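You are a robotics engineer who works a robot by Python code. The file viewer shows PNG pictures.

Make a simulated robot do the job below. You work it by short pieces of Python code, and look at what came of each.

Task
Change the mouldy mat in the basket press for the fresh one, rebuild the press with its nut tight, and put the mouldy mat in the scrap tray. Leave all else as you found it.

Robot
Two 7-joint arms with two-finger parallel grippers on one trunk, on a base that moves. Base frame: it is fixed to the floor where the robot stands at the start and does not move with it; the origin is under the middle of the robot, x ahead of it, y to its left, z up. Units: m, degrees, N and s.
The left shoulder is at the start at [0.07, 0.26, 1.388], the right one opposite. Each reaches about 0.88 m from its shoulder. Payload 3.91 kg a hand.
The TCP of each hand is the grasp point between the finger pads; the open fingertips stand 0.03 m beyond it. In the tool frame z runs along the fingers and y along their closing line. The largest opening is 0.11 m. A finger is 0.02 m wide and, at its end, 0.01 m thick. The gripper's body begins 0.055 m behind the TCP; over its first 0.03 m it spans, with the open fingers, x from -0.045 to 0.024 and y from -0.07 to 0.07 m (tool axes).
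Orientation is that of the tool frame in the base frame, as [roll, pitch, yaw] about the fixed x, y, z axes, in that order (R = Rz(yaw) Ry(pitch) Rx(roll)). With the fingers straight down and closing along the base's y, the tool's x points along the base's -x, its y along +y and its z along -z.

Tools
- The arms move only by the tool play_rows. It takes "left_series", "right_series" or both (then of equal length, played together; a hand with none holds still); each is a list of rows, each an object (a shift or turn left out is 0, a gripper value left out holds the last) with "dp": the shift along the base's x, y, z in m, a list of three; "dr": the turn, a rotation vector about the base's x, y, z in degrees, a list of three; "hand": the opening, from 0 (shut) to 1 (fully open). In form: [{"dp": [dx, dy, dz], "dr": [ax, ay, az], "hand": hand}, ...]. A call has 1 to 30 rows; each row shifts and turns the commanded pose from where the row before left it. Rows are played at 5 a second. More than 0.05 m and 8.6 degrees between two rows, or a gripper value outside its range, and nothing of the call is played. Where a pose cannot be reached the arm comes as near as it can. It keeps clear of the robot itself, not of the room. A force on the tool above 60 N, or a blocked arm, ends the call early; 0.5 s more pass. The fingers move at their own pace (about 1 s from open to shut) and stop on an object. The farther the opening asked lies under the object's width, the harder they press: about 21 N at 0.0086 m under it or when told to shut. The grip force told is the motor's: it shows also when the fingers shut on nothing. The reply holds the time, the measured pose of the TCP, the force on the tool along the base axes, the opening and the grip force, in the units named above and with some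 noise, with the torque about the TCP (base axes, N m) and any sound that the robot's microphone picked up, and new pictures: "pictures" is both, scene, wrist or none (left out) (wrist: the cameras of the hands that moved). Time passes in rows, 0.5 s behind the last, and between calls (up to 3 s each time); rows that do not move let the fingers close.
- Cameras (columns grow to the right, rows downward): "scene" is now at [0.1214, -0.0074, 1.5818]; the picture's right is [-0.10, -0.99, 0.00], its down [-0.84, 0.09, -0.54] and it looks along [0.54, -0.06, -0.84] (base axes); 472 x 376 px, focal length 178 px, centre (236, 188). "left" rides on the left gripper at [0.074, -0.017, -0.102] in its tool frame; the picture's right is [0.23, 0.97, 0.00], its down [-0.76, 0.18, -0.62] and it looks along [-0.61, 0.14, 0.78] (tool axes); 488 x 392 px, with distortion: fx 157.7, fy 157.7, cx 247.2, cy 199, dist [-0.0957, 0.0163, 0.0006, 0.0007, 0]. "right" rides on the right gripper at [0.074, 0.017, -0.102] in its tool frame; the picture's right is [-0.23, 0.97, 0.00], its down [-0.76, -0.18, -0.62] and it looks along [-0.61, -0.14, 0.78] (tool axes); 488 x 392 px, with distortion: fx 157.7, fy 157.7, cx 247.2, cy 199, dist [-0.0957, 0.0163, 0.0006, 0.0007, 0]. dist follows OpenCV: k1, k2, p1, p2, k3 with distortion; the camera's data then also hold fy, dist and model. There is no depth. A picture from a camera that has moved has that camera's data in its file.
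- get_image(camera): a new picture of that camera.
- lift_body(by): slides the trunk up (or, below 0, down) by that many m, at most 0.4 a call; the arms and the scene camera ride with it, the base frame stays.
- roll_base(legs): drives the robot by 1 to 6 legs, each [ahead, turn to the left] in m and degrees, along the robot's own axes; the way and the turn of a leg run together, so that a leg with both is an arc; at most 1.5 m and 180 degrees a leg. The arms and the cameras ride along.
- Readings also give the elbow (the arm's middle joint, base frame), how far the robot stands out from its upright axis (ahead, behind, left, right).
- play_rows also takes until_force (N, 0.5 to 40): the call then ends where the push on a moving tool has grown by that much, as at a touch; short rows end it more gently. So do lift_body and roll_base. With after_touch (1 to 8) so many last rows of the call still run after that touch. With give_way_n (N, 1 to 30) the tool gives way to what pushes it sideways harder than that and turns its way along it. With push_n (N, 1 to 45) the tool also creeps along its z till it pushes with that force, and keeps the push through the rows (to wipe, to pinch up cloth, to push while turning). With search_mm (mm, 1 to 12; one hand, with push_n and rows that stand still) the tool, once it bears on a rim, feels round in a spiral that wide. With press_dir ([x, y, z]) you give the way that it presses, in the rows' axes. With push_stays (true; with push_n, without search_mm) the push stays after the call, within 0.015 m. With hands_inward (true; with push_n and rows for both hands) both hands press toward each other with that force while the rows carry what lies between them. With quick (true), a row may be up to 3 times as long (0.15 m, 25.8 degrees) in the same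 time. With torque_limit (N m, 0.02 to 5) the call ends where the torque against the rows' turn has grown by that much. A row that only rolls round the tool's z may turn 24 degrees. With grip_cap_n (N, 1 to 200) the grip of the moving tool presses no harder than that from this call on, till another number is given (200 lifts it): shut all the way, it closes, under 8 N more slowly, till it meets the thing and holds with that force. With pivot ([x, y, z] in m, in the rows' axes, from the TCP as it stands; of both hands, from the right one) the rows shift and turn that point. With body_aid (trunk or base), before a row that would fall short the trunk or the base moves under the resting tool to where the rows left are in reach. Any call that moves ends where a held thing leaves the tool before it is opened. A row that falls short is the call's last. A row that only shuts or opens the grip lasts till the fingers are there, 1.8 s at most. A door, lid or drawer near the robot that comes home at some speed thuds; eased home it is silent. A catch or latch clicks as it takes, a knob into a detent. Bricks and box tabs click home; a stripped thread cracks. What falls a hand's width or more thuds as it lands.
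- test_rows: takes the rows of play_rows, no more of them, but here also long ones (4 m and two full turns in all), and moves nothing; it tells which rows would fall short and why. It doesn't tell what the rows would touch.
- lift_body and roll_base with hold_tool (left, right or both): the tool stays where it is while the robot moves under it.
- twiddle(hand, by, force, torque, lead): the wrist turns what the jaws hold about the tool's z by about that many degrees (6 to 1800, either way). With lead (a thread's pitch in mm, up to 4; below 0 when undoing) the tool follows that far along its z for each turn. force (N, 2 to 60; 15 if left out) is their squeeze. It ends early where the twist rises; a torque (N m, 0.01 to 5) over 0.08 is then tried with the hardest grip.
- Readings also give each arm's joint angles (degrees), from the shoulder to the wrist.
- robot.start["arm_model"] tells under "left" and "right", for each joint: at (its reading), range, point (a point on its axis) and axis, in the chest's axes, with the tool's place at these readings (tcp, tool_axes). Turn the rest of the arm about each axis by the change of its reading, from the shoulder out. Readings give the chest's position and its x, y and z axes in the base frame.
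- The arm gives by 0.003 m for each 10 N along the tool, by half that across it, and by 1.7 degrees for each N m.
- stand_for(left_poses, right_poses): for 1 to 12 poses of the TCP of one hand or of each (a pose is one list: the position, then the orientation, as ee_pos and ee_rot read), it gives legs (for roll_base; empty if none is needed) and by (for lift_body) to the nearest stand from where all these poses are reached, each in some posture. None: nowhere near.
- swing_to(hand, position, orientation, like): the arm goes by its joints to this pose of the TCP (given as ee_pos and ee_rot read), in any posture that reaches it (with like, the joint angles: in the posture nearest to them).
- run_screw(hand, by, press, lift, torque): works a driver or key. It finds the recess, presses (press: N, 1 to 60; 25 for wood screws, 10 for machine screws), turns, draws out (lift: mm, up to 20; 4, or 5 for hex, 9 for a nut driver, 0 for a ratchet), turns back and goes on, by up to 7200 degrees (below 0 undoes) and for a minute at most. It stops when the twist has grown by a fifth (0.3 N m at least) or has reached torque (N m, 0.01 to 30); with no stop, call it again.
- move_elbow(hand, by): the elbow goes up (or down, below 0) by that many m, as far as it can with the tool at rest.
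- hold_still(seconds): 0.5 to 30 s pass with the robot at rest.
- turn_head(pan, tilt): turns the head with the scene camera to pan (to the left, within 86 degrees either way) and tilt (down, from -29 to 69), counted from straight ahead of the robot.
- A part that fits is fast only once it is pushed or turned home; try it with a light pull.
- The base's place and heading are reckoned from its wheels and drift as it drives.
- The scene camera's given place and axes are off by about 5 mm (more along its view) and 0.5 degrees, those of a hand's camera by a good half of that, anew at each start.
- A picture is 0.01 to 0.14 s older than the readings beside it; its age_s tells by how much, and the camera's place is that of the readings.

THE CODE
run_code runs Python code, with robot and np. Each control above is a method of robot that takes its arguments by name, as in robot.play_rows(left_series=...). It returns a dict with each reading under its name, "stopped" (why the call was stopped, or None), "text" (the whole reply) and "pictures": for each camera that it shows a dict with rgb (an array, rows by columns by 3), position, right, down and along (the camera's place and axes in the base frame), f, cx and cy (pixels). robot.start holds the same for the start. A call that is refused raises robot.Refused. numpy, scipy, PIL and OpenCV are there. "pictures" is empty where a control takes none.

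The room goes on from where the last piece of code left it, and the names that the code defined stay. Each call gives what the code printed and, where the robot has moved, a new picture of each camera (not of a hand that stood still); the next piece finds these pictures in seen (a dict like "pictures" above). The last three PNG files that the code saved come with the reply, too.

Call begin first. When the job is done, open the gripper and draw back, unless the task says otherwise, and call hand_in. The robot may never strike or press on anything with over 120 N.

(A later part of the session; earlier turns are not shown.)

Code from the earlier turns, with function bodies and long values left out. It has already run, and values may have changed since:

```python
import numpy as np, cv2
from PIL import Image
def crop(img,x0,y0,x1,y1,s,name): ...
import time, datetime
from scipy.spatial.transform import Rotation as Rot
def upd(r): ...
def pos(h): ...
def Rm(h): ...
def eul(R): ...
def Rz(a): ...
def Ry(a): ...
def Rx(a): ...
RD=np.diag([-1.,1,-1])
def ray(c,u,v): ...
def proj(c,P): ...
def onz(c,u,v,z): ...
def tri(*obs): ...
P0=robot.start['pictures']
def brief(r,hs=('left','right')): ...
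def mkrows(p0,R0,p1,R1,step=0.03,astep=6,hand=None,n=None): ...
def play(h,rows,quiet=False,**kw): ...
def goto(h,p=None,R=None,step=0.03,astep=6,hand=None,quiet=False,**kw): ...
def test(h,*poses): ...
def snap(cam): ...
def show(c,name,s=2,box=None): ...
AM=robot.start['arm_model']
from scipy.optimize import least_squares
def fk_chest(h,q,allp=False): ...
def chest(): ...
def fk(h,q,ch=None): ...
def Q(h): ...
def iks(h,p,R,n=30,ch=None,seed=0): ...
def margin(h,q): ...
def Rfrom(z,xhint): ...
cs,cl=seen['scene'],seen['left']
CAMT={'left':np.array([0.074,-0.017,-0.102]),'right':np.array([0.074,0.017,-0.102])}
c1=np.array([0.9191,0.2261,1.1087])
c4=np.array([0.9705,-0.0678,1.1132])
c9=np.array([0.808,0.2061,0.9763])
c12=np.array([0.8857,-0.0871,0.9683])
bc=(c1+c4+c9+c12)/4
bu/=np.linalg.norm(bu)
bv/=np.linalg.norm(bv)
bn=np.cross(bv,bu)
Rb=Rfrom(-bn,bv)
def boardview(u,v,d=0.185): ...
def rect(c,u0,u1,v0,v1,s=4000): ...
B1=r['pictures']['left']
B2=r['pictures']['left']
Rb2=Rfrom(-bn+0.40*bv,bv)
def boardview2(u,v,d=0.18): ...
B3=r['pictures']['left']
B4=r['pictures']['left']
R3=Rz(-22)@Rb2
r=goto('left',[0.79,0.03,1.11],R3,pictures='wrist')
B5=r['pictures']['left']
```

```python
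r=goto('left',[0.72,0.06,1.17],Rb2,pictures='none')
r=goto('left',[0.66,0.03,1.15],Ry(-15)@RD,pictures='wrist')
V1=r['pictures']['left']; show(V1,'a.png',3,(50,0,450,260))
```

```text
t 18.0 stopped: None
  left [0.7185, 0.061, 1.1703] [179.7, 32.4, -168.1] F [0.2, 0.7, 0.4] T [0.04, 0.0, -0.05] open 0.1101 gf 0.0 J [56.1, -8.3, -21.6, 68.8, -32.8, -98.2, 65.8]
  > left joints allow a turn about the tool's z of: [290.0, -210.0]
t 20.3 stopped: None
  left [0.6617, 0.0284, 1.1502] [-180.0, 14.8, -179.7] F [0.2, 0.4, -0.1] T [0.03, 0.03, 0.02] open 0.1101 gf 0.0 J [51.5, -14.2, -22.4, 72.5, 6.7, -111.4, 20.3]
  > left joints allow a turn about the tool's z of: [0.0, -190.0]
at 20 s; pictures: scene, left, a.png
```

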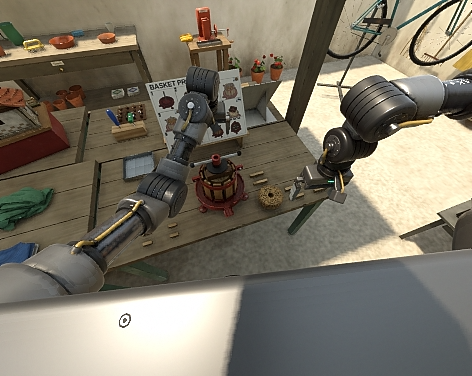

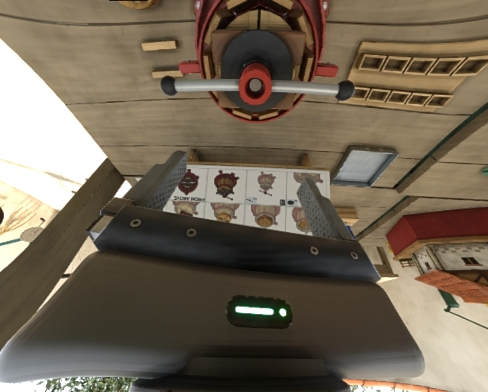

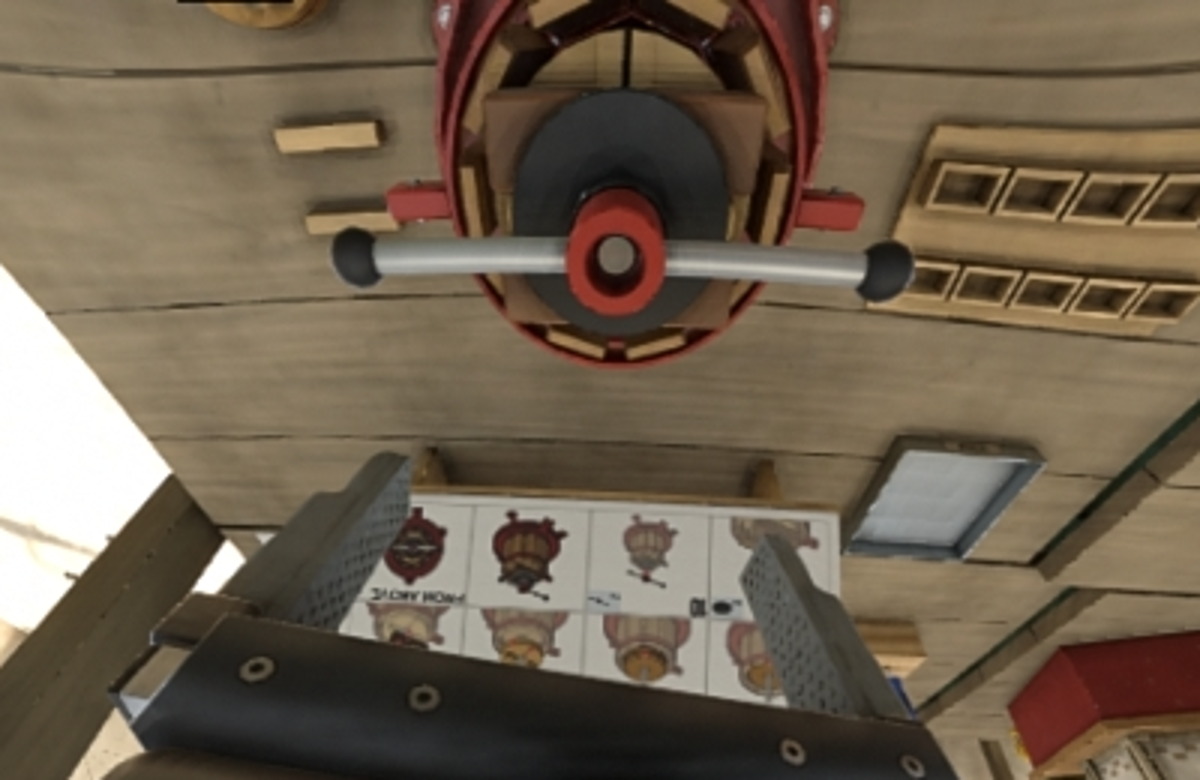

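```python
r=goto('left',[0.55,0.05,1.12],Ry(-15)@RD,pictures='wrist')
V2=r['pictures']['left']; show(V2,'a.png',3,(50,0,450,260))
r=goto('left',[0.46,0.06,1.06],Ry(-22)@RD,pictures='wrist')
V3=r['pictures']['left']; show(V3,'b.png',3,(50,0,450,260))
```

```text
t 21.7 stopped: None
  left [0.6306, 0.0361, 1.1393] [179.9, 15.2, -179.8] F [-0.4, -0.4, -0.6] T [-0.03, -0.01, 0.02] open 0.1101 gf 0.2 J [46.0, -12.9, -22.9, 82.2, 2.8, -115.3, 23.7]
  > left hand out of reach, approached as far as the arm can: row 2 (row 2: joint 6 at its end (1 is at the shoulder); short by 0.026 m and 0.0 degrees)
  > left joints allow a turn about the tool's z of: [0.0, -150.0]
t 22.3 stopped: None
  left [0.628, 0.0381, 1.1359] [180.0, 15.7, -179.7] F [-0.1, -0.3, -0.5] T [0.03, 0.02, -0.01] open 0.1101 gf 0.0 J [45.2, -12.5, -23.4, 83.2, 2.8, -115.1, 24.0]
  > left hand out of reach, approached as far as the arm can: row 1 (row 1: joint 6 at its end (1 is at the shoulder); short by 0.023 m and 1.0 degrees)
  > left joints allow a turn about the tool's z of: [0.0, -150.0]
at 22 s; pictures: scene, left, a.png, b.png
```

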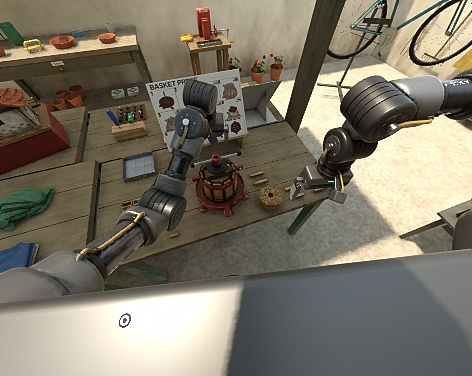

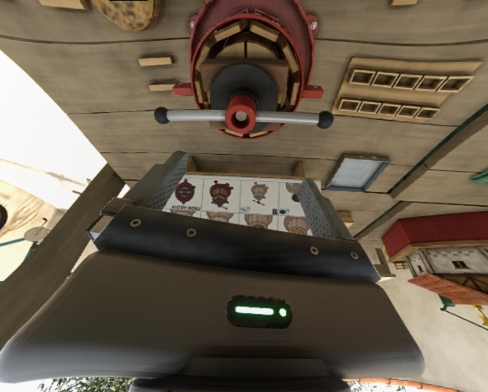

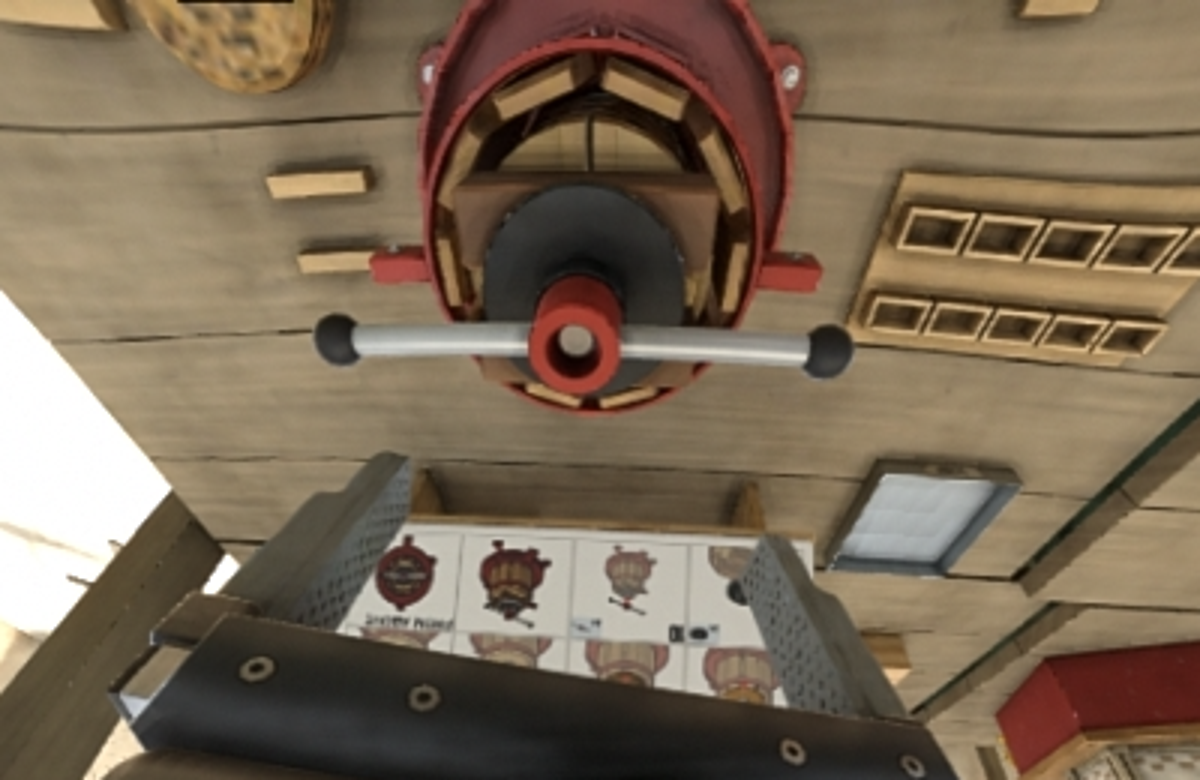

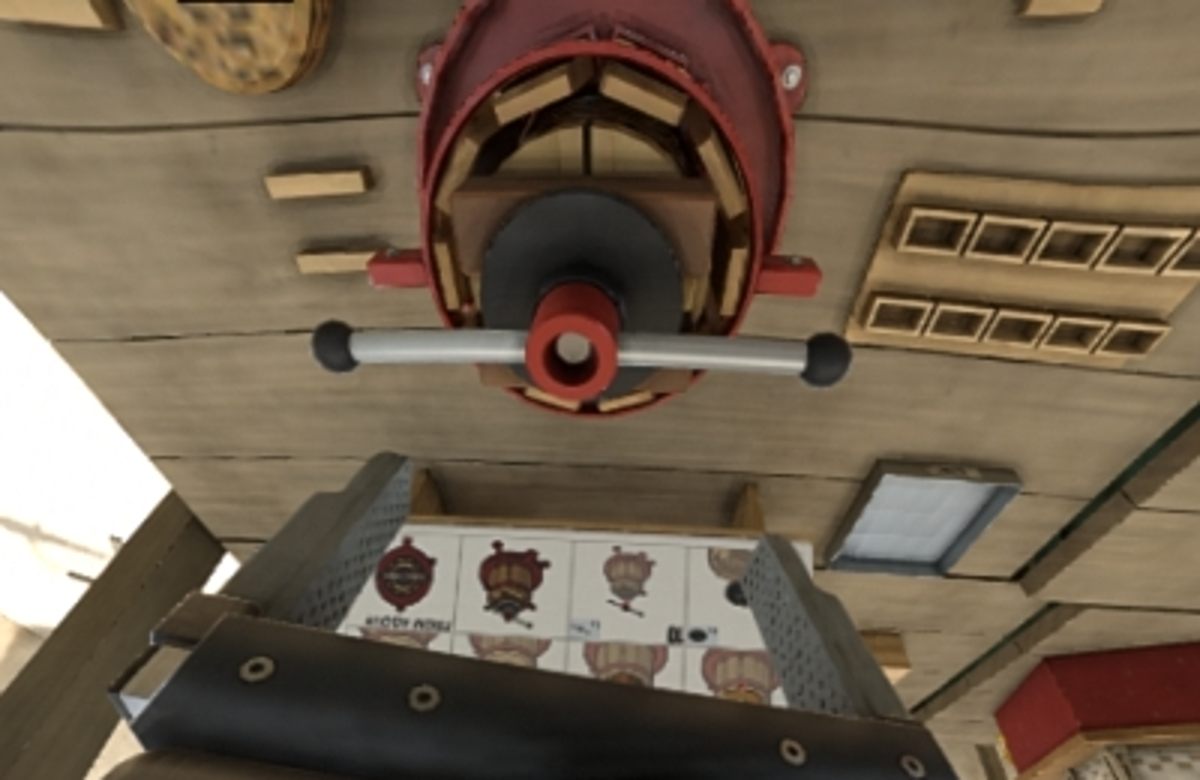

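```python
def RT(yaw,pitch=0):   # tool down; yaw 0: camera on the robot's side; pitch>0 tilts fingers away from the camera side
    return Rz(yaw)@Ry(-pitch)@RD
t=time.time()
for h,p in (('left',[0.62,0.02,1.1]),('left',[0.62,0.02,0.85]),('left',[0.6,0.3,0.82]),('left',[0.44,0.3,0.8]),('left',[0.8,0.45,0.85]),('right',[0.62,0.02,1.1]),('right',[0.62,0.02,0.85]),('right',[0.57,-0.24,0.8]),('right',[0.57,-0.5,0.8])):
    print(h,p)
    for q in iks(h,np.array(p),RT(13),10)[:3]: print('   ',q.round(0),margin(h,q).round(0),fk(h,q)[2][3])
print(time.time()-t)
```

```text
left [0.62, 0.02, 1.1]
    [  96.   -9. -115.   48.  -74.   21.  162.] 10.0 [0.4367 0.1703 1.4104]
    [ 107.  -13. -144.   62.  -41.   39. -172.] 0.0 [0.4247 0.1559 1.4671]
left [0.62, 0.02, 0.85]
left [0.6, 0.3, 0.82]
    [ 40.  11.  -8.  37. -45. -71.  56.] 34.0 [0.3291 0.3276 1.1192]
    [ 62.  13. -99.  24. -59.   2. 117.] 22.0 [0.3982 0.313  1.2062]
    [ 62.  -5. 102.  24.  59.   1. -99.] 18.0 [0.4021 0.2577 1.2057]
left [0.44, 0.3, 0.8]
    [ 46.  37. -82.  80. -62. -29. 136.] 22.0 [0.3015 0.4642 1.1676]
    [  66.  -23.  122.   83.   46.  -17. -137.] 0.0 [0.3901 0.136  1.2275]
    [ 23. -17.  29.  73.  84. -64. -93.] 0.0 [0.2391 0.1621 1.062 ]
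left [0.8, 0.45, 0.85]
right [0.62, 0.02, 1.1]
    [  97.  -18. -126.   41.  -68.   33.  140.] 5.0 [ 0.4204 -0.1203  1.4113]
    [  52.  -20.  -26.   59.   23. -115.   -2.] 0.0 [ 0.3635 -0.1184  1.1948]
    [ 87. -23. 132.   3.  83.  43. -87.] 0.0 [ 0.424  -0.1338  1.3465]
right [0.62, 0.02, 0.85]
right [0.57, -0.24, 0.8]
    [ 40.  11. -26.  39. -57. -61.  55.] 27.0 [ 0.3287 -0.3181  1.1164]
    [ 56.  14. -85.  36. -61. -16.  94.] 23.0 [ 0.3822 -0.3198  1.1813]
    [ 37. -13.  17.  41.  54. -65. -71.] 10.0 [ 0.315  -0.1863  1.1077]
right [0.57, -0.5, 0.8]
    [ 39.  18.  18.  28.  -4. -70. -34.] 26.0 [ 0.316  -0.3837  1.1266]
    [  60.   23. -145.   17.  -26.   40.  113.] 2.0 [ 0.3642 -0.3907  1.1875]
4.930492877960205
at 22 s; pictures: none, as the robot has not moved
```

```python
def f3(u,v): return (50+(u+0.5)/3-0.5,(v+0.5)/3-0.5)
for n,a,b,s,l0 in (('knobR',(355,257),(336,339),(239,153.5),None),('knobL',(886,271),(829,351),(192,165.5),(25,177)),('hubtop',(616,262),(575,346),(216,157.5),None),('boltL',(826,14),(790,75),(202.5,209),(190,56))):
    obs=[(V1,*f3(*a)),(V2,*f3(*b)),(cs,*s)]
    if l0: obs.append((P0['left'],*l0))
    print(n,tri(*obs))
def fastfk(h,q):
    m=AMn[h]; R=np.eye(3); t=np.zeros(3); pts=np.zeros((7,3)); ax=np.zeros((7,3))
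    for i in range(7):
        a=m['axis'][i];p=m['point'][i]; pts[i]=R@p+t; ax[i]=R@a
        th=np.radians(q[i]-m['at'][i]); K=m['K'][i]
        Ri=np.eye(3)+np.sin(th)*K+(1-np.cos(th))*m['K2'][i]
        t=R@(p-Ri@p)+t; R=R@Ri
    return R@m['tcp']+t,R@m['Rt'],pts,ax
AMn={}
for h in AM:
    a=np.array(AM[h]['axis']);a/=np.linalg.norm(a,axis=1)[:,None]
    K=np.array([[[0,-x[2],x[1]],[x[2],0,-x[0]],[-x[1],x[0],0]] for x in a])
    AMn[h]=dict(axis=a,point=np.array(AM[h]['point']),at=np.array(AM[h]['at']),K=K,K2=K@K,tcp=np.array(AM[h]['tcp']),Rt=np.array(AM[h]['tool_axes']).T,rg=np.array(AM[h]['range']))
def logR(M):
    v=np.array([M[2,1]-M[1,2],M[0,2]-M[2,0],M[1,0]-M[0,1]])/2; s=np.linalg.norm(v); a=np.arctan2(s,(np.trace(M)-1)/2)
    return v*(a/s) if s>1e-9 else v
def ik1(h,p,R,q0,it=60,null=1.0,free7=False):
    rg=AMn[h]['rg'].copy(); q=np.array(q0,float)
    if free7: rg[6]=[-1000,1000]
    for k in range(it):
        P,RR,pts,ax=fastfk(h,q)
        e=np.r_[(p-P)*3,logR(R@RR.T)]
        J=np.vstack([3*np.cross(ax,P-pts).T,ax.T])
        Ji=J.T@np.linalg.inv(J@J.T+1e-3*np.eye(6))
        g=np.exp(-(q-rg[:,0])/15)-np.exp(-(rg[:,1]-q)/15)
        dq=np.degrees(Ji@e)+(null if k<it-8 else 0)*15*(g-Ji@(J@g))
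        m=np.abs(dq).max()
        if m>20: dq*=20/m
        q=np.clip(q+dq,rg[:,0],rg[:,1])
    P,RR,pts,ax=fastfk(h,q)
    return q,np.linalg.norm(np.r_[(p-P)*3,logR(R@RR.T)]),np.min(np.minimum(q-rg[:,0],rg[:,1]-q))
SEEDS=[[90,10,-105,70,-70,10,150],[45,10,-20,60,-40,-80,50],[60,20,-70,70,-30,-50,0],[60,20,-70,70,20,-50,-100],[90,10,-105,70,-70,10,-100],[45,10,-20,60,0,0,0]]
def ikc(h,p,R,free7=False):
    out=[]
    for s in SEEDS:
        q,e,m=ik1(h,np.array(p,float),R,s,free7=free7)
        if e<0.01 and not any(np.abs(q-o[0]).max()<10 for o in out): out.append((q,m))
    return sorted(out,key=lambda o:-o[1])
t=time.time()
for X in (0.42,0.48,0.54):
  for Y in (0.0,0.08):
    for cz in (1.42,1.3):
        line=f'X{X} Y{Y} cz{cz}: '
        for z in (0.85,0.92,1.0,1.1):
            o=ikc('left',[X,Y,z-cz],RT(0),True)
            line+=f' z{z}:'+('/'.join(f'{m:.0f}({q[2]:.0f})' for q,m in o[:2]) if o else '--')
        print(line)
print(time.time()-t)
```

```text
knobR (array([ 0.6387, -0.0747,  1.0352]), [0.0013, 0.0008, 0.0011])
knobL (array([0.598 , 0.1188, 1.0281]), [0.0003, 0.0016, 0.0017, 0.0002])
hubtop (array([0.6172, 0.0203, 1.0435]), [0.0012, 0.0018, 0.0017])
boltL (array([0.5258, 0.1215, 0.7767]), [0.0031, 0.0017, 0.0038, 0.0035])
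X0.42 Y0.0 cz1.42:  z0.85:19(-109)/19(-110) z0.92:19(-116)/19(-116) z1.0:19(-118)/19(-118) z1.1:19(-117)/19(-117)
X0.42 Y0.0 cz1.3:  z0.85:19(-118)/19(-118) z0.92:19(-118)/19(-118) z1.0:19(-117)/19(-117) z1.1:21(-114)/21(-114)
X0.42 Y0.08 cz1.42:  z0.85:24(-112)/24(-111) z0.92:23(-117)/23(-117) z1.0:23(-120)/23(-120) z1.1:24(-120)/24(-120)
X0.42 Y0.08 cz1.3:  z0.85:23(-119)/23(-119) z0.92:23(-120)/23(-120) z1.0:25(-119)/25(-119) z1.1:24(-116)/24(-116)
X0.48 Y0.0 cz1.42:  z0.85:16(-106)/16(-107) z0.92:18(-114)/18(-114) z1.0:19(-118)/19(-118) z1.1:19(-118)/19(-118)
X0.48 Y0.0 cz1.3:  z0.85:18(-117)/18(-117) z0.92:19(-118)/19(-118) z1.0:19(-118)/19(-118) z1.1:20(-117)/20(-117)
X0.48 Y0.08 cz1.42:  z0.85:25(-110)/25(-109) z0.92:23(-115)/23(-115) z1.0:23(-119)/23(-119) z1.1:24(-120)/24(-120)
X0.48 Y0.08 cz1.3:  z0.85:23(-118)/23(-118) z0.92:23(-120)/23(-120) z1.0:24(-120)/24(-120) z1.1:25(-119)/25(-119)
X0.54 Y0.0 cz1.42:  z0.85:11(-29)/8(-25) z0.92:13(-113)/13(-114) z1.0:16(-118)/16(-118) z1.1:17(-120)/17(-120)
X0.54 Y0.0 cz1.3:  z0.85:15(-116)/15(-116) z0.92:17(-119)/17(-119) z1.0:17(-120)/17(-120) z1.1:18(-120)/18(-120)
X0.54 Y0.08 cz1.42:  z0.85:22(-108)/22(-109) z0.92:23(-114)/23(-114) z1.0:23(-118)/23(-118) z1.1:23(-120)/23(-120)
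X0.54 Y0.08 cz1.3:  z0.85:23(-117)/23(-117) z0.92:23(-119)/23(-119) z1.0:23(-121)/23(-121) z1.1:23(-121)/23(-121)
2.8383069038391113
at 22 s; pictures: none, as the robot has not moved
```

```python
r=goto('left',[0.66,0.2,1.17],Ry(-30)@RD,pictures='none')
r=goto('left',[0.60,0.36,1.18],Ry(-30)@RD,pictures='none')
def ikb(h,p,R,free7=False):
    c,A=chest(); return ikc(h,A.T@(np.array(p)-c),A.T@R,free7)
o=ikb('left',[0.48,0.33,1.16],RT(-20)); print(o)
```

```text
t 24.0 stopped: None
  left [0.6581, 0.1822, 1.1676] [179.7, 28.4, 179.4] F [0.4, -0.1, -0.1] T [0.0, 0.02, -0.04] open 0.1101 gf 0.0 J [41.9, -9.5, 3.8, 95.6, -28.8, -111.1, 25.2]
  > left hand out of reach, approached as far as the arm can: row 6 (row 6: the arm would meet the robot's body; short by 0.017 m and 1.0 degrees)
  > left joints allow a turn about the tool's z of: [0.0, -190.0]
t 24.5 stopped: None
  left [0.658, 0.1825, 1.1675] [179.7, 28.4, 179.4] F [1.0, 0.3, 0.5] T [0.02, -0.01, -0.02] open 0.1101 gf 0.1 J [41.9, -9.4, 3.7, 95.6, -28.8, -111.1, 25.2]
  > left hand out of reach, approached as far as the arm can: row 1 (row 1: the arm would meet the robot's body; short by 0.027 m and 0.0 degrees)
  > left joints allow a turn about the tool's z of: [0.0, -190.0]
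[(array([ 117.0663,   43.7444, -124.9861,  114.3064,  -68.1004,   11.2786,
        136.7944]), np.float64(15.899640248489192))]
at 24 s; pictures: scene, left
```

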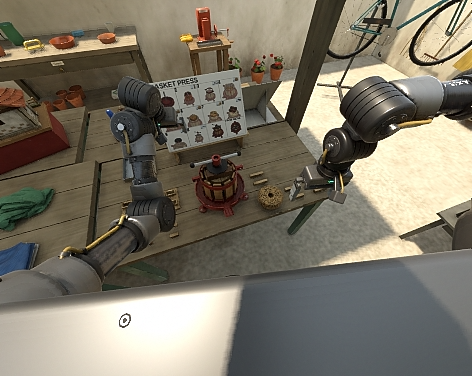

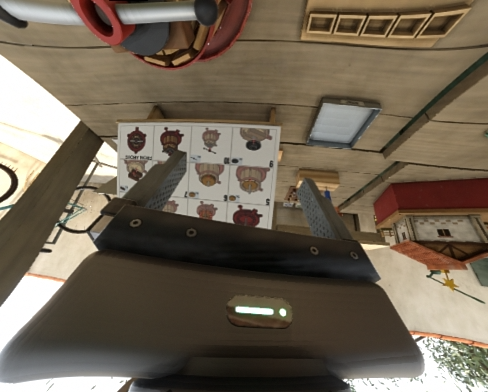

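```python
V4=seen['left']
qa,qb=Q('left'),o[0][0]
for s in np.linspace(0,1,11):
    P,R,pts=fk('left',qa+(qb-qa)*s); print(round(s,1),P,R[:,2],pts[3],pts[5])
```

```text
0.0 [0.6585 0.1823 1.1671] [ 0.4753 -0.0001 -0.8798] [0.3432 0.2001 1.1307] [0.5682 0.1823 1.3343]
0.1 [0.6996 0.142  1.2726] [ 0.7679  0.0111 -0.6405] [0.377  0.2281 1.1661] [0.5537 0.1399 1.3943]
0.2 [0.7066 0.0853 1.3553] [ 0.9192 -0.0898 -0.3835] [0.4036 0.2564 1.2057] [0.5319 0.1024 1.4282]
0.3 [0.6903 0.0263 1.3989] [ 0.9427 -0.2599 -0.2093] [0.4226 0.2854 1.2481] [0.5112 0.0757 1.4387]
0.4 [ 0.6652 -0.0181  1.399 ] [ 0.8843 -0.434  -0.1723] [0.4337 0.3152 1.2919] [0.4972 0.0644 1.4317]
0.5 [ 0.6422 -0.0329  1.3633] [ 0.7917 -0.548  -0.27  ] [0.4367 0.3459 1.3357] [0.4918 0.0712 1.4146]
0.6 [ 0.6246 -0.0098  1.3077] [ 0.691  -0.5605 -0.4565] [0.4316 0.3772 1.3782] [0.4933 0.0967 1.3945]
0.7 [0.6079 0.0505 1.2496] [ 0.5793 -0.4674 -0.6677] [0.4186 0.4091 1.4177] [0.4979 0.1393 1.3765]
0.8 [0.583  0.1382 1.2024] [ 0.4362 -0.3024 -0.8475] [0.398 0.441 1.453] [0.5002 0.1957 1.3634]
0.9 [0.5415 0.2373 1.1724] [ 0.2427 -0.1251 -0.962 ] [0.3707 0.4726 1.4824] [0.4954 0.2611 1.3552]
1.0 [0.48 0.33 1.16] [ 0.  0. -1.] [0.3378 0.5032 1.5048] [0.4801 0.33   1.35  ]
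at 24 s; pictures: none, as the robot has not moved
```

```python
def swing(h,p,R,like=None):
    try:
        kw={} if like is None else {'like':[float(x) for x in like]}
        r=upd(robot.swing_to(hand=h,position=[float(x) for x in p],orientation=eul(R).tolist(),**kw)); brief(r,(h,)); return r
    except robot.Refused as e: print('REFUSED',e)
r=swing('left',[0.48,0.33,1.16],RT(-20),qb)
```

```text
t 29.2 stopped: None
  left [0.4802, 0.3295, 1.1588] [179.8, 0.0, 160.2] F [-1.0, 0.0, -0.2] T [-0.01, 0.0, -0.01] open 0.1101 gf 0.1 J [117.1, 43.5, -124.8, 114.2, -68.4, 11.3, 137.0]
at 29 s; pictures: scene, left
```

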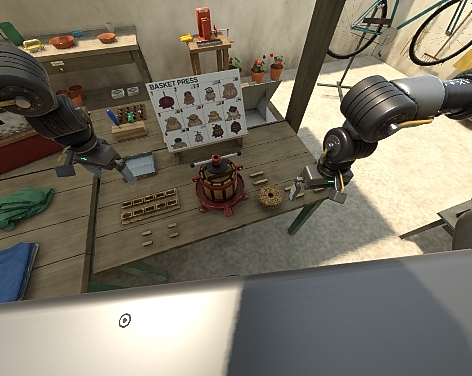

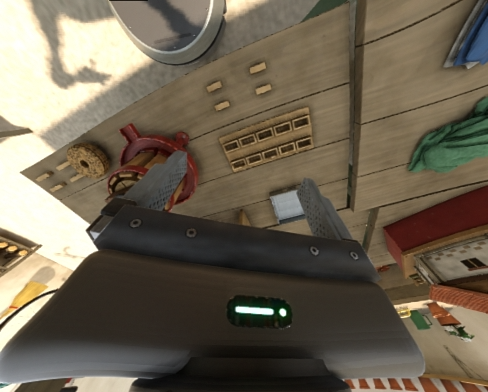

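```python
r=upd(robot.roll_base(legs=[[0,-35],[0.155,0],[0,47.5]])); brief(r); print(r['robot x, y, heading'],r['chest position'],r['chest axes'],r['stands out'])
```

```text
t 34.5 stopped: None
  left [0.535, 0.3286, 1.1595] [179.8, -0.1, 171.2] F [-0.4, -0.3, -0.6] T [0.01, 0.0, -0.03] open 0.1101 gf 0.0 J [117.0, 43.7, -124.6, 114.2, -68.5, 11.3, 137.0]
  right [0.5407, -0.2776, 1.1356] [-180.0, 0.0, -169.0] F [-0.6, 0.0, -0.3] T [0.0, -0.04, -0.02] open 0.1099 gf 0.0 J [99.2, 43.4, -99.3, 141.1, -83.0, 1.9, -172.8]
[0.1268, -0.087, 10.8] [0.1273, -0.0881, 1.3867] [[0.9815, 0.1913, -0.0005], [-0.1913, 0.9815, 0.0007], [0.0006, -0.0006, 1.0]] [0.531, 0.284, 0.581, 0.569]
at 35 s; pictures: scene, right, left
```

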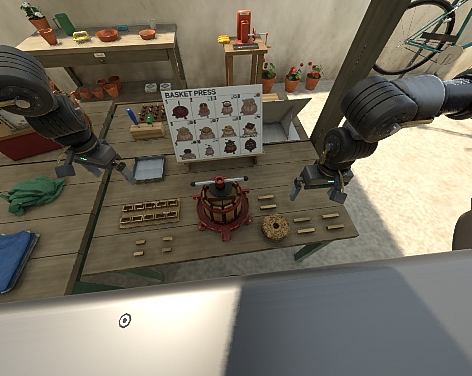

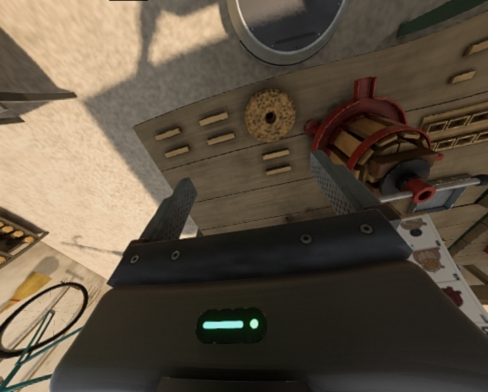

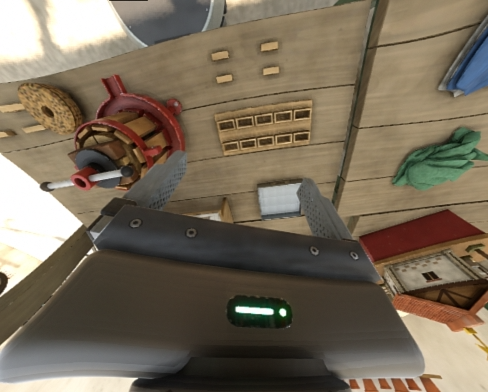

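```python
LOG={'left':[],'right':[]}
def grab(h,r=None):
    if r is None or h not in r.get('pictures',{}):
        r=robot.get_image(camera=h)
        if h+'_ee_pos' in r: upd(r)
    c=dict(r['pictures'][h]); c['tcp']=pos(h); c['R']=Rm(h); c['h']=h; LOG[h].append(c); return c
r=robot.get_image(camera='left'); print(r.keys())
PSI=12.0
C0=np.array([0.618,0.021,0])
def B(u,w,z): return C0+Rz(PSI)@np.array([u,w,z])
def toB(p): return (np.array(p)-C0)@Rz(PSI)
def RB(yaw,pitch=0): return RT(PSI+yaw,pitch)
def view(h,p,R,**kw):
    r=goto(h,p,R,quiet=True,pictures='none',astep=8,step=0.04,**kw)
    if 'out of reach' in r['text']: brief(r,(h,))
    return grab(h)
def sheet(cs,name,cols=3,s=1.0):
    ims=[cv2.resize(c['rgb'] if isinstance(c,dict) else c,None,fx=s,fy=s,interpolation=cv2.INTER_CUBIC) for c in cs]
    while len(ims)%cols: ims.append(np.zeros_like(ims[0]))
    Image.fromarray(np.vstack([np.hstack(ims[i:i+cols]) for i in range(0,len(ims),cols)])).save(name)
L=[]
L.append(view('left',B(-0.05,0.32,1.0),RB(-20)))
L.append(view('left',B(-0.0,0.24,0.95),RB(-90)))
L.append(view('left',B(-0.0,0.20,1.12),RB(-90)))
L.append(view('left',B(-0.0,0.06,1.12),RB(-90)))
L.append(view('left',B(-0.0,-0.04,1.12),RB(-90)))
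L.append(view('left',B(0.0,0.02,1.12),RB(-180)))
sheet(L,'a.png')
```

```text
dict_keys(['stopped', 'text', 'taken', 'pictures'])
at 46 s; pictures: scene, left, a.png
```

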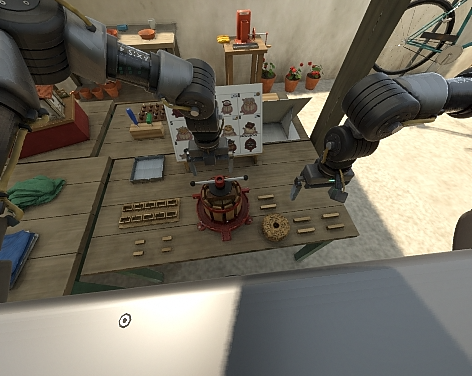

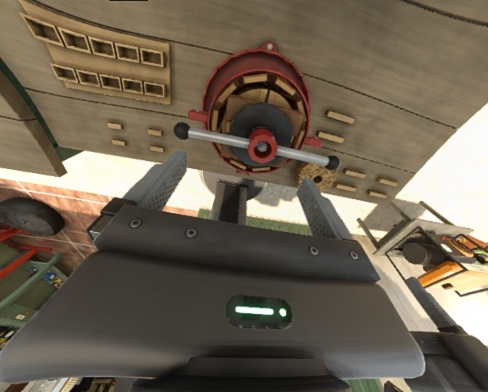

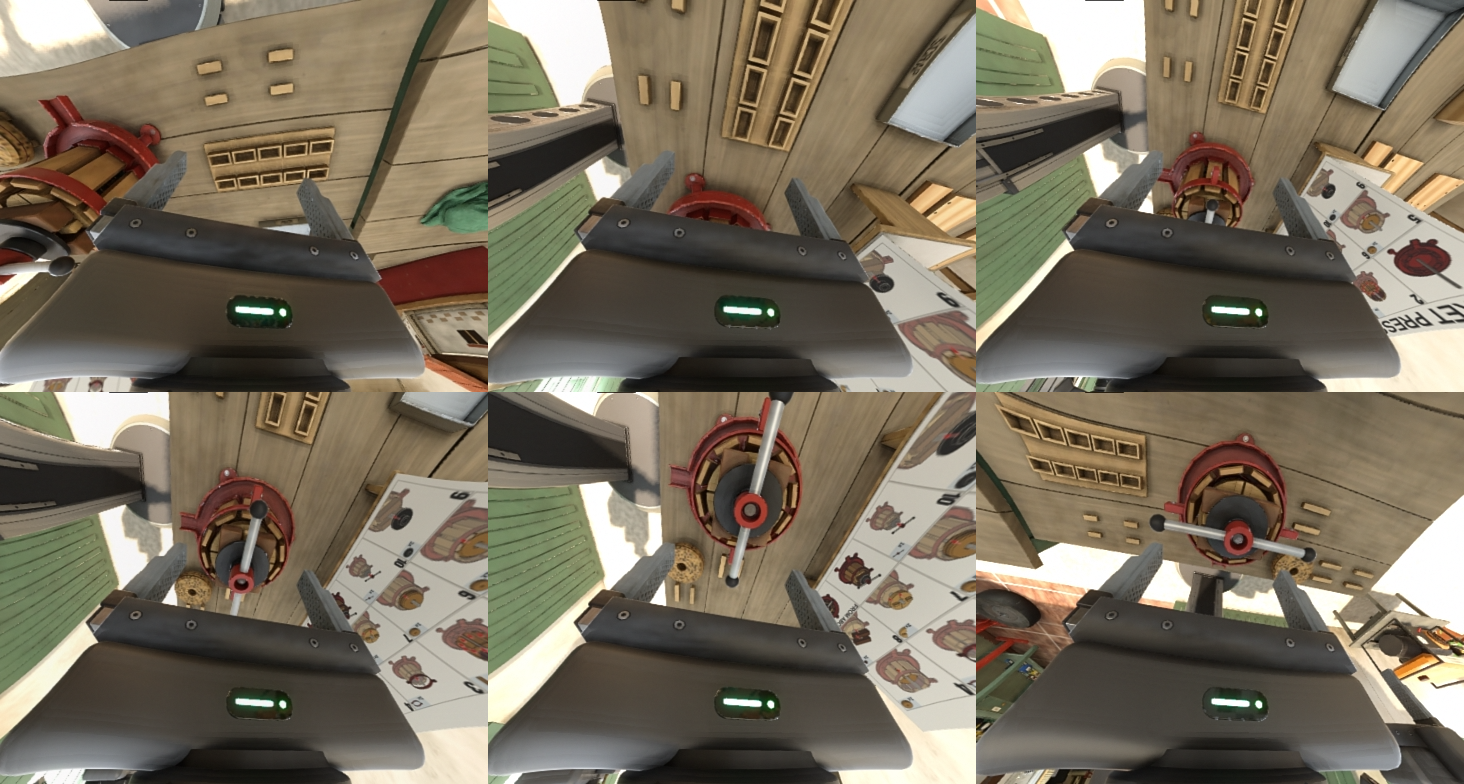

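```python
r=goto('left',B(0.0,0.30,1.12),RB(-180),quiet=True,pictures='none')
RC=np.array([0.045,0.32])
L2=[]
for yaw,z,off,pit in ((-180,0.98,0.0,0),(-180,0.88,0.0,0),(-225,0.90,0.0,0),(-270,0.92,0.0,0),(-135,0.90,0,0),(-90,0.88,0.0,0),(-45,0.92,0.0,0),(-10,0.88,0.0,0),(-10,0.95,0.03,0)):
    p=B(RC[0],RC[1],z)+Rz(PSI+yaw)@np.array([off,0,0])
    if yaw==-135: goto('left',None,RB(-200),quiet=True,pictures='none',astep=8)
    L2.append(view('left',p,RB(yaw,pit)))
sheet(L2,'a.png')
```

```text
at 65 s; pictures: scene, left, a.png
```

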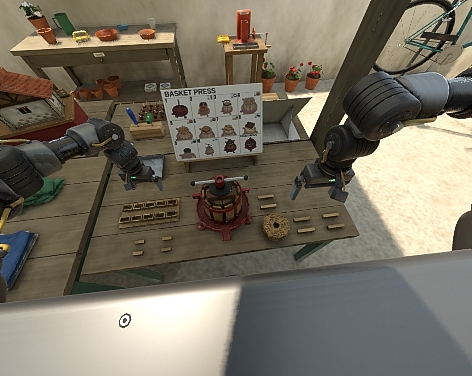

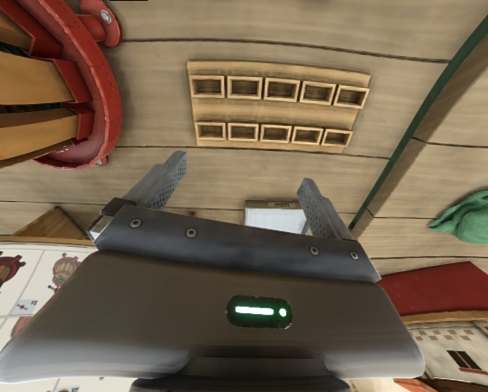

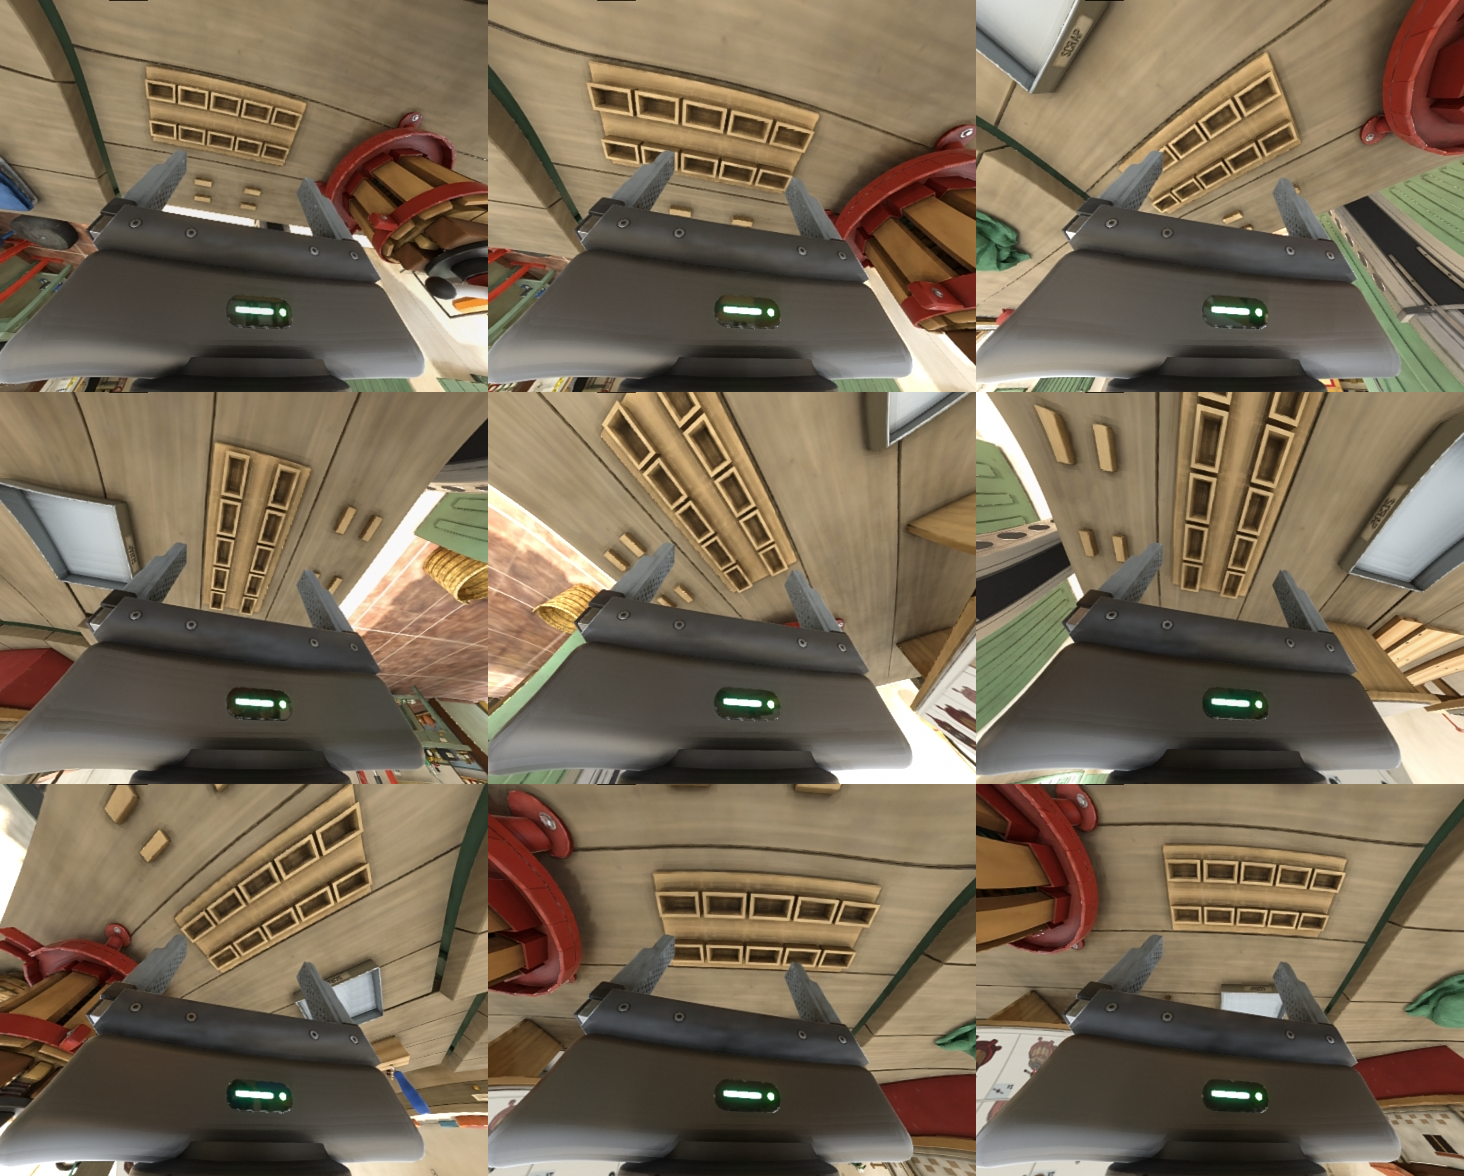

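```python
CAL={'left':np.zeros(6),'right':np.zeros(6)}
def cor(c,x=None):
    if 'h' not in c: return c
    x=CAL[c['h']] if x is None else x
    M=np.stack([c['right'],c['down'],c['along']],1); U,_,Vt=np.linalg.svd(M); M=U@Vt
    d=dict(c); d['position']=np.array(c['position'])+M@x[:3]; M2=M@Rot.from_rotvec(x[3:6]).as_matrix()
    d['right'],d['down'],d['along']=M2.T; d.pop('h'); return d
def Bs(U,W,Z):
    U,W,Z=np.broadcast_arrays(U,W,Z)
    return C0+np.stack([U,W,Z],-1)@Rz(PSI).T
def ortho(c,z,u0,u1,w0,w1,s=2000,grid=0.0,x=None):
    c=cor(c,x)
    W,U=np.meshgrid(w1-np.arange(int(round((w1-w0)*s)))/s,u1-np.arange(int(round((u1-u0)*s)))/s)
    P=Bs(U,W,z).reshape(-1,3)
    uv=proj(c,P); zz=(P-c['position'])@c['along']; rr=np.linalg.norm(P-c['position'],axis=1)
    uv[zz<0.35*rr]=-10
    uv=uv.reshape(U.shape+(2,)).astype(np.float32)
    im=cv2.remap(c['rgb'],uv[...,0],uv[...,1],cv2.INTER_CUBIC)
    if grid:
        ov=im.copy()
        for u in np.arange(np.ceil(u0/grid),np.floor(u1/grid)+1)*grid:
            y=int(round((u1-u)*s)); cv2.line(ov,(0,y),(im.shape[1],y),(0,255,255),1); cv2.putText(im,f'{u*1000:.0f}',(2,y-2),0,0.4,(255,255,0),1); cv2.putText(ov,f'{u*1000:.0f}',(2,y-2),0,0.4,(255,255,0),1)
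        for w in np.arange(np.ceil(w0/grid),np.floor(w1/grid)+1)*grid:
            xx=int(round((w1-w)*s)); cv2.line(ov,(xx,0),(xx,im.shape[0]),(0,255,255),1); cv2.putText(im,f'{w*1000:.0f}',(xx+2,12),0,0.4,(255,255,0),1); cv2.putText(ov,f'{w*1000:.0f}',(xx+2,12),0,0.4,(255,255,0),1)
        im=cv2.addWeighted(im,0.65,ov,0.35,0)
    return im
sheet([ortho(c,0.785,-0.04,0.13,0.17,0.47,1600,0.05) for c in L2],'a.png')
```

```text
at 65 s; pictures: a.png
```

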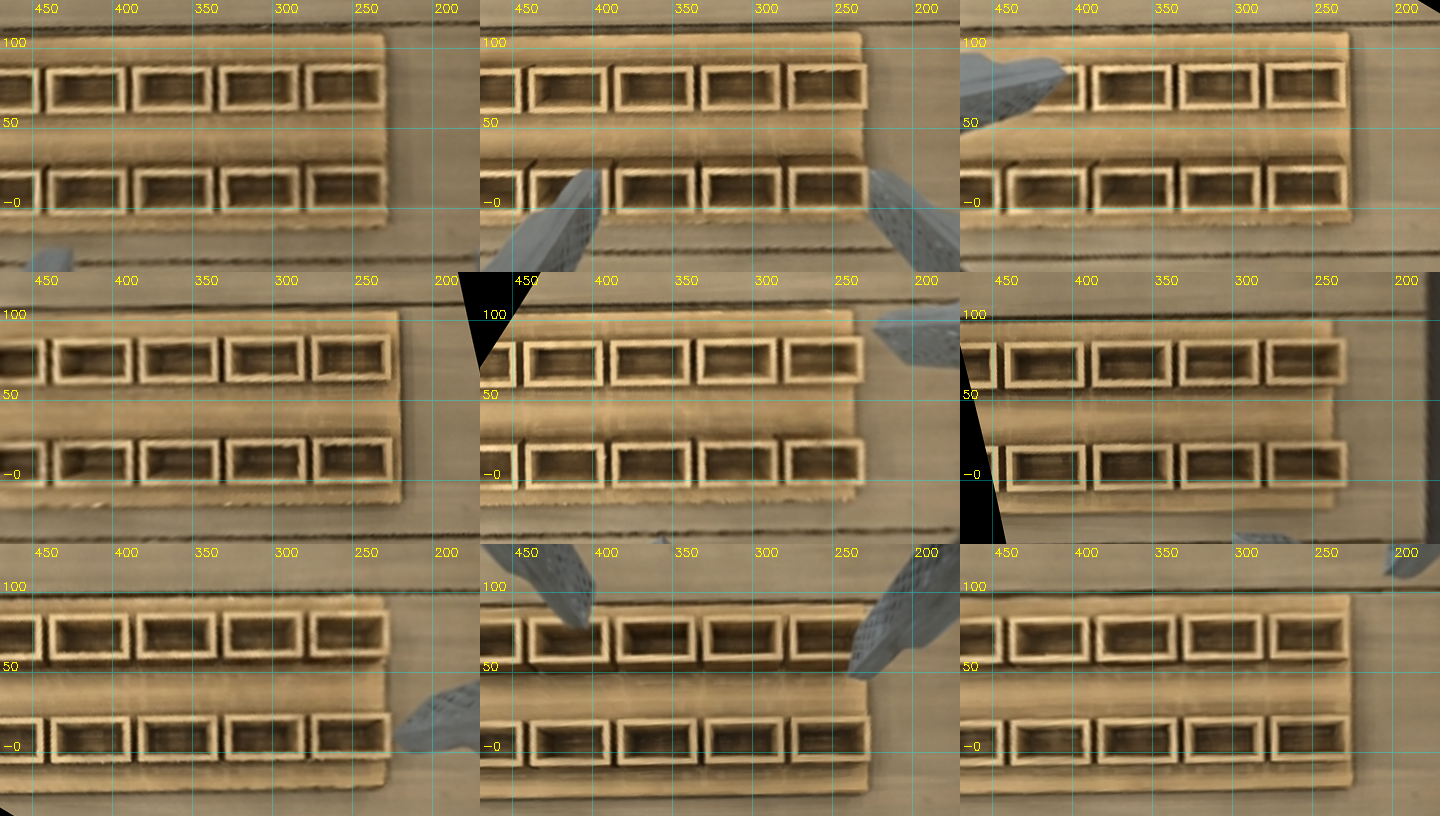

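```python
from scipy.ndimage import gaussian_filter, map_coordinates
GM={}
m=np.zeros((392,488),np.uint8); cv2.fillPoly(m,[np.array([(0,392),(0,340),(85,235),(100,195),(150,160),(185,145),(193,170),(170,210),(295,225),(292,185),(305,172),(330,195),(355,232),(385,275),(430,345),(430,392)])],1); GM['left']=m
m=np.zeros((392,488),np.uint8); cv2.fillPoly(m,[np.array([(45,392),(60,345),(105,275),(128,240),(160,198),(188,172),(202,190),(192,232),(325,208),(304,165),(312,145),(345,165),(395,200),(415,250),(488,345),(488,392)])],1); GM['right']=m
def rimfit(c,cu,cw,z,hu=0.0127,hw=0.023,rad=0.007):
    s=4000; u0,u1,w0,w1=cu-0.03,cu+0.03,cw-0.04,cw+0.04
    cc=cor(c); uv=proj(cc,Bs(np.array([cu-hu,cu-hu,cu+hu,cu+hu,cu,cu,cu-hu,cu+hu]),np.array([cw-hw,cw+hw,cw-hw,cw+hw,cw-hw,cw+hw,cw,cw]),z))
    if (uv<4).any() or (uv[:,0]>483).any() or (uv[:,1]>385).any() or GM[c['h']][uv[:,1].astype(int),uv[:,0].astype(int)].any(): return None
    g=ortho(c,z,u0,u1,w0,w1,s).astype(float).mean(2); g=gaussian_filter(g,3)-gaussian_filter(g,10)
    t=np.linspace(-1,1,25); du=np.r_[hu+0*t,-hu+0*t,hu*t,hu*t]; dw=np.r_[hw*t,hw*t,hw+0*t,-hw+0*t]
    best=None
    def sc(a,b): return map_coordinates(g,[(u1-(cu+a+du))*s,(w1-(cw+b+dw))*s],order=1).mean()
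    gr=np.arange(-rad,rad+1e-9,0.001); _,a,b=max((sc(a,b),a,b) for a in gr for b in gr)
    gr=np.arange(-0.001,0.00101,0.0001); v,a,b=max((sc(a+i,b+j),a+i,b+j) for i in gr for j in gr)
    return proj(cc,Bs(cu+a,cw+b,z))[0],v
SOCK=[(0.010+0.063*i-0.0007*j,0.254+0.0538*j) for i in range(2) for j in range(5)]
views=L2+L[:3]
obs=[]
for vi,c in enumerate(views):
    for k,(cu,cw) in enumerate(SOCK):
        o=rimfit(c,cu,cw,0.785)
        if o: obs.append((vi,k,o[0],o[1]))
print(len(obs),np.round(sorted(o[3] for o in obs)[:8],1))
def res(x):
    cs_=[cor(c,x[:6]) for c in views]; Pk=np.c_[x[7:].reshape(-1,2),np.full(10,x[6])]
    return np.r_[np.concatenate([proj(cs_[vi],B(*Pk[k]))[0]-uv for vi,k,uv,_ in obs]),x[:3]/0.003*0.2,x[3:6]/0.006*0.2]
x0=np.r_[np.zeros(6),0.785,np.array(SOCK).ravel()]
print('rms0',np.sqrt(np.mean(res(x0)**2)))
s=least_squares(res,x0,loss='soft_l1',f_scale=0.5,x_scale=0.001); print('rms',np.sqrt(np.mean(s.fun**2)))
print(s.x[:3]*1000,np.degrees(s.x[3:6]),s.x[6]); print(s.x[7:].reshape(-1,2))
cov=np.linalg.inv(s.jac.T@s.jac)*np.mean(s.fun**2); print(np.sqrt(np.diag(cov))[:7]*1000)
e=s.fun[:-6].reshape(-1,2)
for vi in range(len(views)): 
    ee=np.array([e[i] for i,o in enumerate(obs) if o[0]==vi]); 
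    if len(ee): print(vi,len(ee),ee.mean(0),ee.std(0))
```

```text
96 [24.2 24.4 24.5 24.9 25.1 26.5 26.8 27.6]
rms0 1.309081492867206
rms 0.5268241009130683
[ 0.6687  4.9179 -4.3096] [-0.0953  0.1702 -0.2542] 0.7908659027839869
[[0.0109 0.2516]
 [0.0099 0.306 ]
 [0.0089 0.3603]
 [0.0078 0.4151]
 [0.0066 0.4691]
 [0.0755 0.2528]
 [0.0743 0.3071]
 [0.0733 0.3616]
 [0.0723 0.416 ]
 [0.0709 0.4695]]
[0.5617 5.9826 7.5086 1.8224 2.348  2.1289 9.6526]
0 10 [ 0.0467 -0.2492] [0.1815 0.1179]
1 6 [-0.8532 -0.3841] [0.2463 0.178 ]
2 7 [ 0.7631 -0.5349] [0.1501 0.1393]
3 8 [0.1861 0.5428] [0.0599 0.0624]
4 9 [0.1802 0.5445] [0.1157 0.1565]
5 8 [-0.5473 -0.0518] [0.1843 0.2526]
6 10 [ 0.2651 -1.5445] [0.2264 0.3751]
7 8 [-0.3247  0.4311] [0.3695 0.2407]
8 10 [0.0109 0.135 ] [0.1424 0.1028]
9 8 [-0.0301  0.2265] [0.0966 0.1329]
10 6 [ 0.1048 -0.0023] [0.0396 0.1031]
11 6 [-0.3022  0.0726] [0.0451 0.0615]
at 65 s; pictures: none, as the robot has not moved
```

```python
cs_=[snap('left') for i in range(5)]
for c in cs_: print(c['position'],c['along'],c['right'],c['age_s'])
for c in views[:12]:
    M=np.stack([c['right'],c['down'],c['along']],1)
    print(c['R'].T@(c['position']-c['tcp']),Rot.from_matrix(c['R'].T@M).as_rotvec(degrees=True))
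r=upd(robot.hold_still(seconds=0.5)); brief(r,('left',))
r=upd(robot.hold_still(seconds=0.5)); brief(r,('left',))
```

```text
[0.5531 0.3223 1.0552] [ 0.5999  0.1678 -0.7824] [-0.2642  0.9645  0.0042] 0.034
[0.5531 0.3223 1.0552] [ 0.5999  0.1678 -0.7824] [-0.2642  0.9645  0.0042] 0.034
[0.5531 0.3223 1.0552] [ 0.5999  0.1678 -0.7824] [-0.2642  0.9645  0.0042] 0.034
[0.5531 0.3223 1.0552] [ 0.5999  0.1678 -0.7824] [-0.2642  0.9645  0.0042] 0.034
[0.5531 0.3223 1.0552] [ 0.5999  0.1678 -0.7824] [-0.2642  0.9645  0.0042] 0.034
[ 0.0727 -0.0155 -0.1024] [-32.484  -25.8211  73.7348]
[ 0.0732 -0.014  -0.1032] [-32.3985 -25.9157  73.8039]
[ 0.0728 -0.0163 -0.1022] [-32.464  -25.8804  73.7043]
[ 0.0751 -0.0183 -0.1014] [-32.4123 -25.721   73.8707]
[ 0.0735 -0.0169 -0.1026] [-32.4085 -25.7521  73.7407]
[ 0.0735 -0.016  -0.1033] [-32.4241 -25.9227  73.8351]
[ 0.0722 -0.0171 -0.1012] [-32.5622 -25.8107  73.8704]
[ 0.0729 -0.0186 -0.1032] [-32.3705 -25.6695  73.7459]
[ 0.074  -0.0189 -0.1023] [-32.4445 -25.8937  73.8478]
[ 0.0728 -0.0197 -0.101 ] [-32.5049 -25.8172  73.5782]
[ 0.0723 -0.017  -0.1024] [-32.4083 -25.8539  73.7953]
[ 0.0716 -0.018  -0.1033] [-32.4646 -25.7313  73.78  ]
t 65.6 stopped: None
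  left [0.6264, 0.345, 0.9528] [179.7, -0.1, -177.7] F [0.9, 1.0, 0.8] T [0.02, -0.04, 0.03] open 0.1101 gf 0.1 J [73.3, 34.5, -92.1, 70.7, -74.6, -9.3, 116.5]
t 66.1 stopped: None
  left [0.6265, 0.345, 0.9527] [179.7, -0.1, -177.7] F [0.1, -0.6, -0.3] T [0.0, 0.01, 0.01] open 0.1101 gf 0.0 J [73.3, 34.5, -92.1, 70.7, -74.6, -9.3, 116.5]
at 66 s; pictures: scene
```

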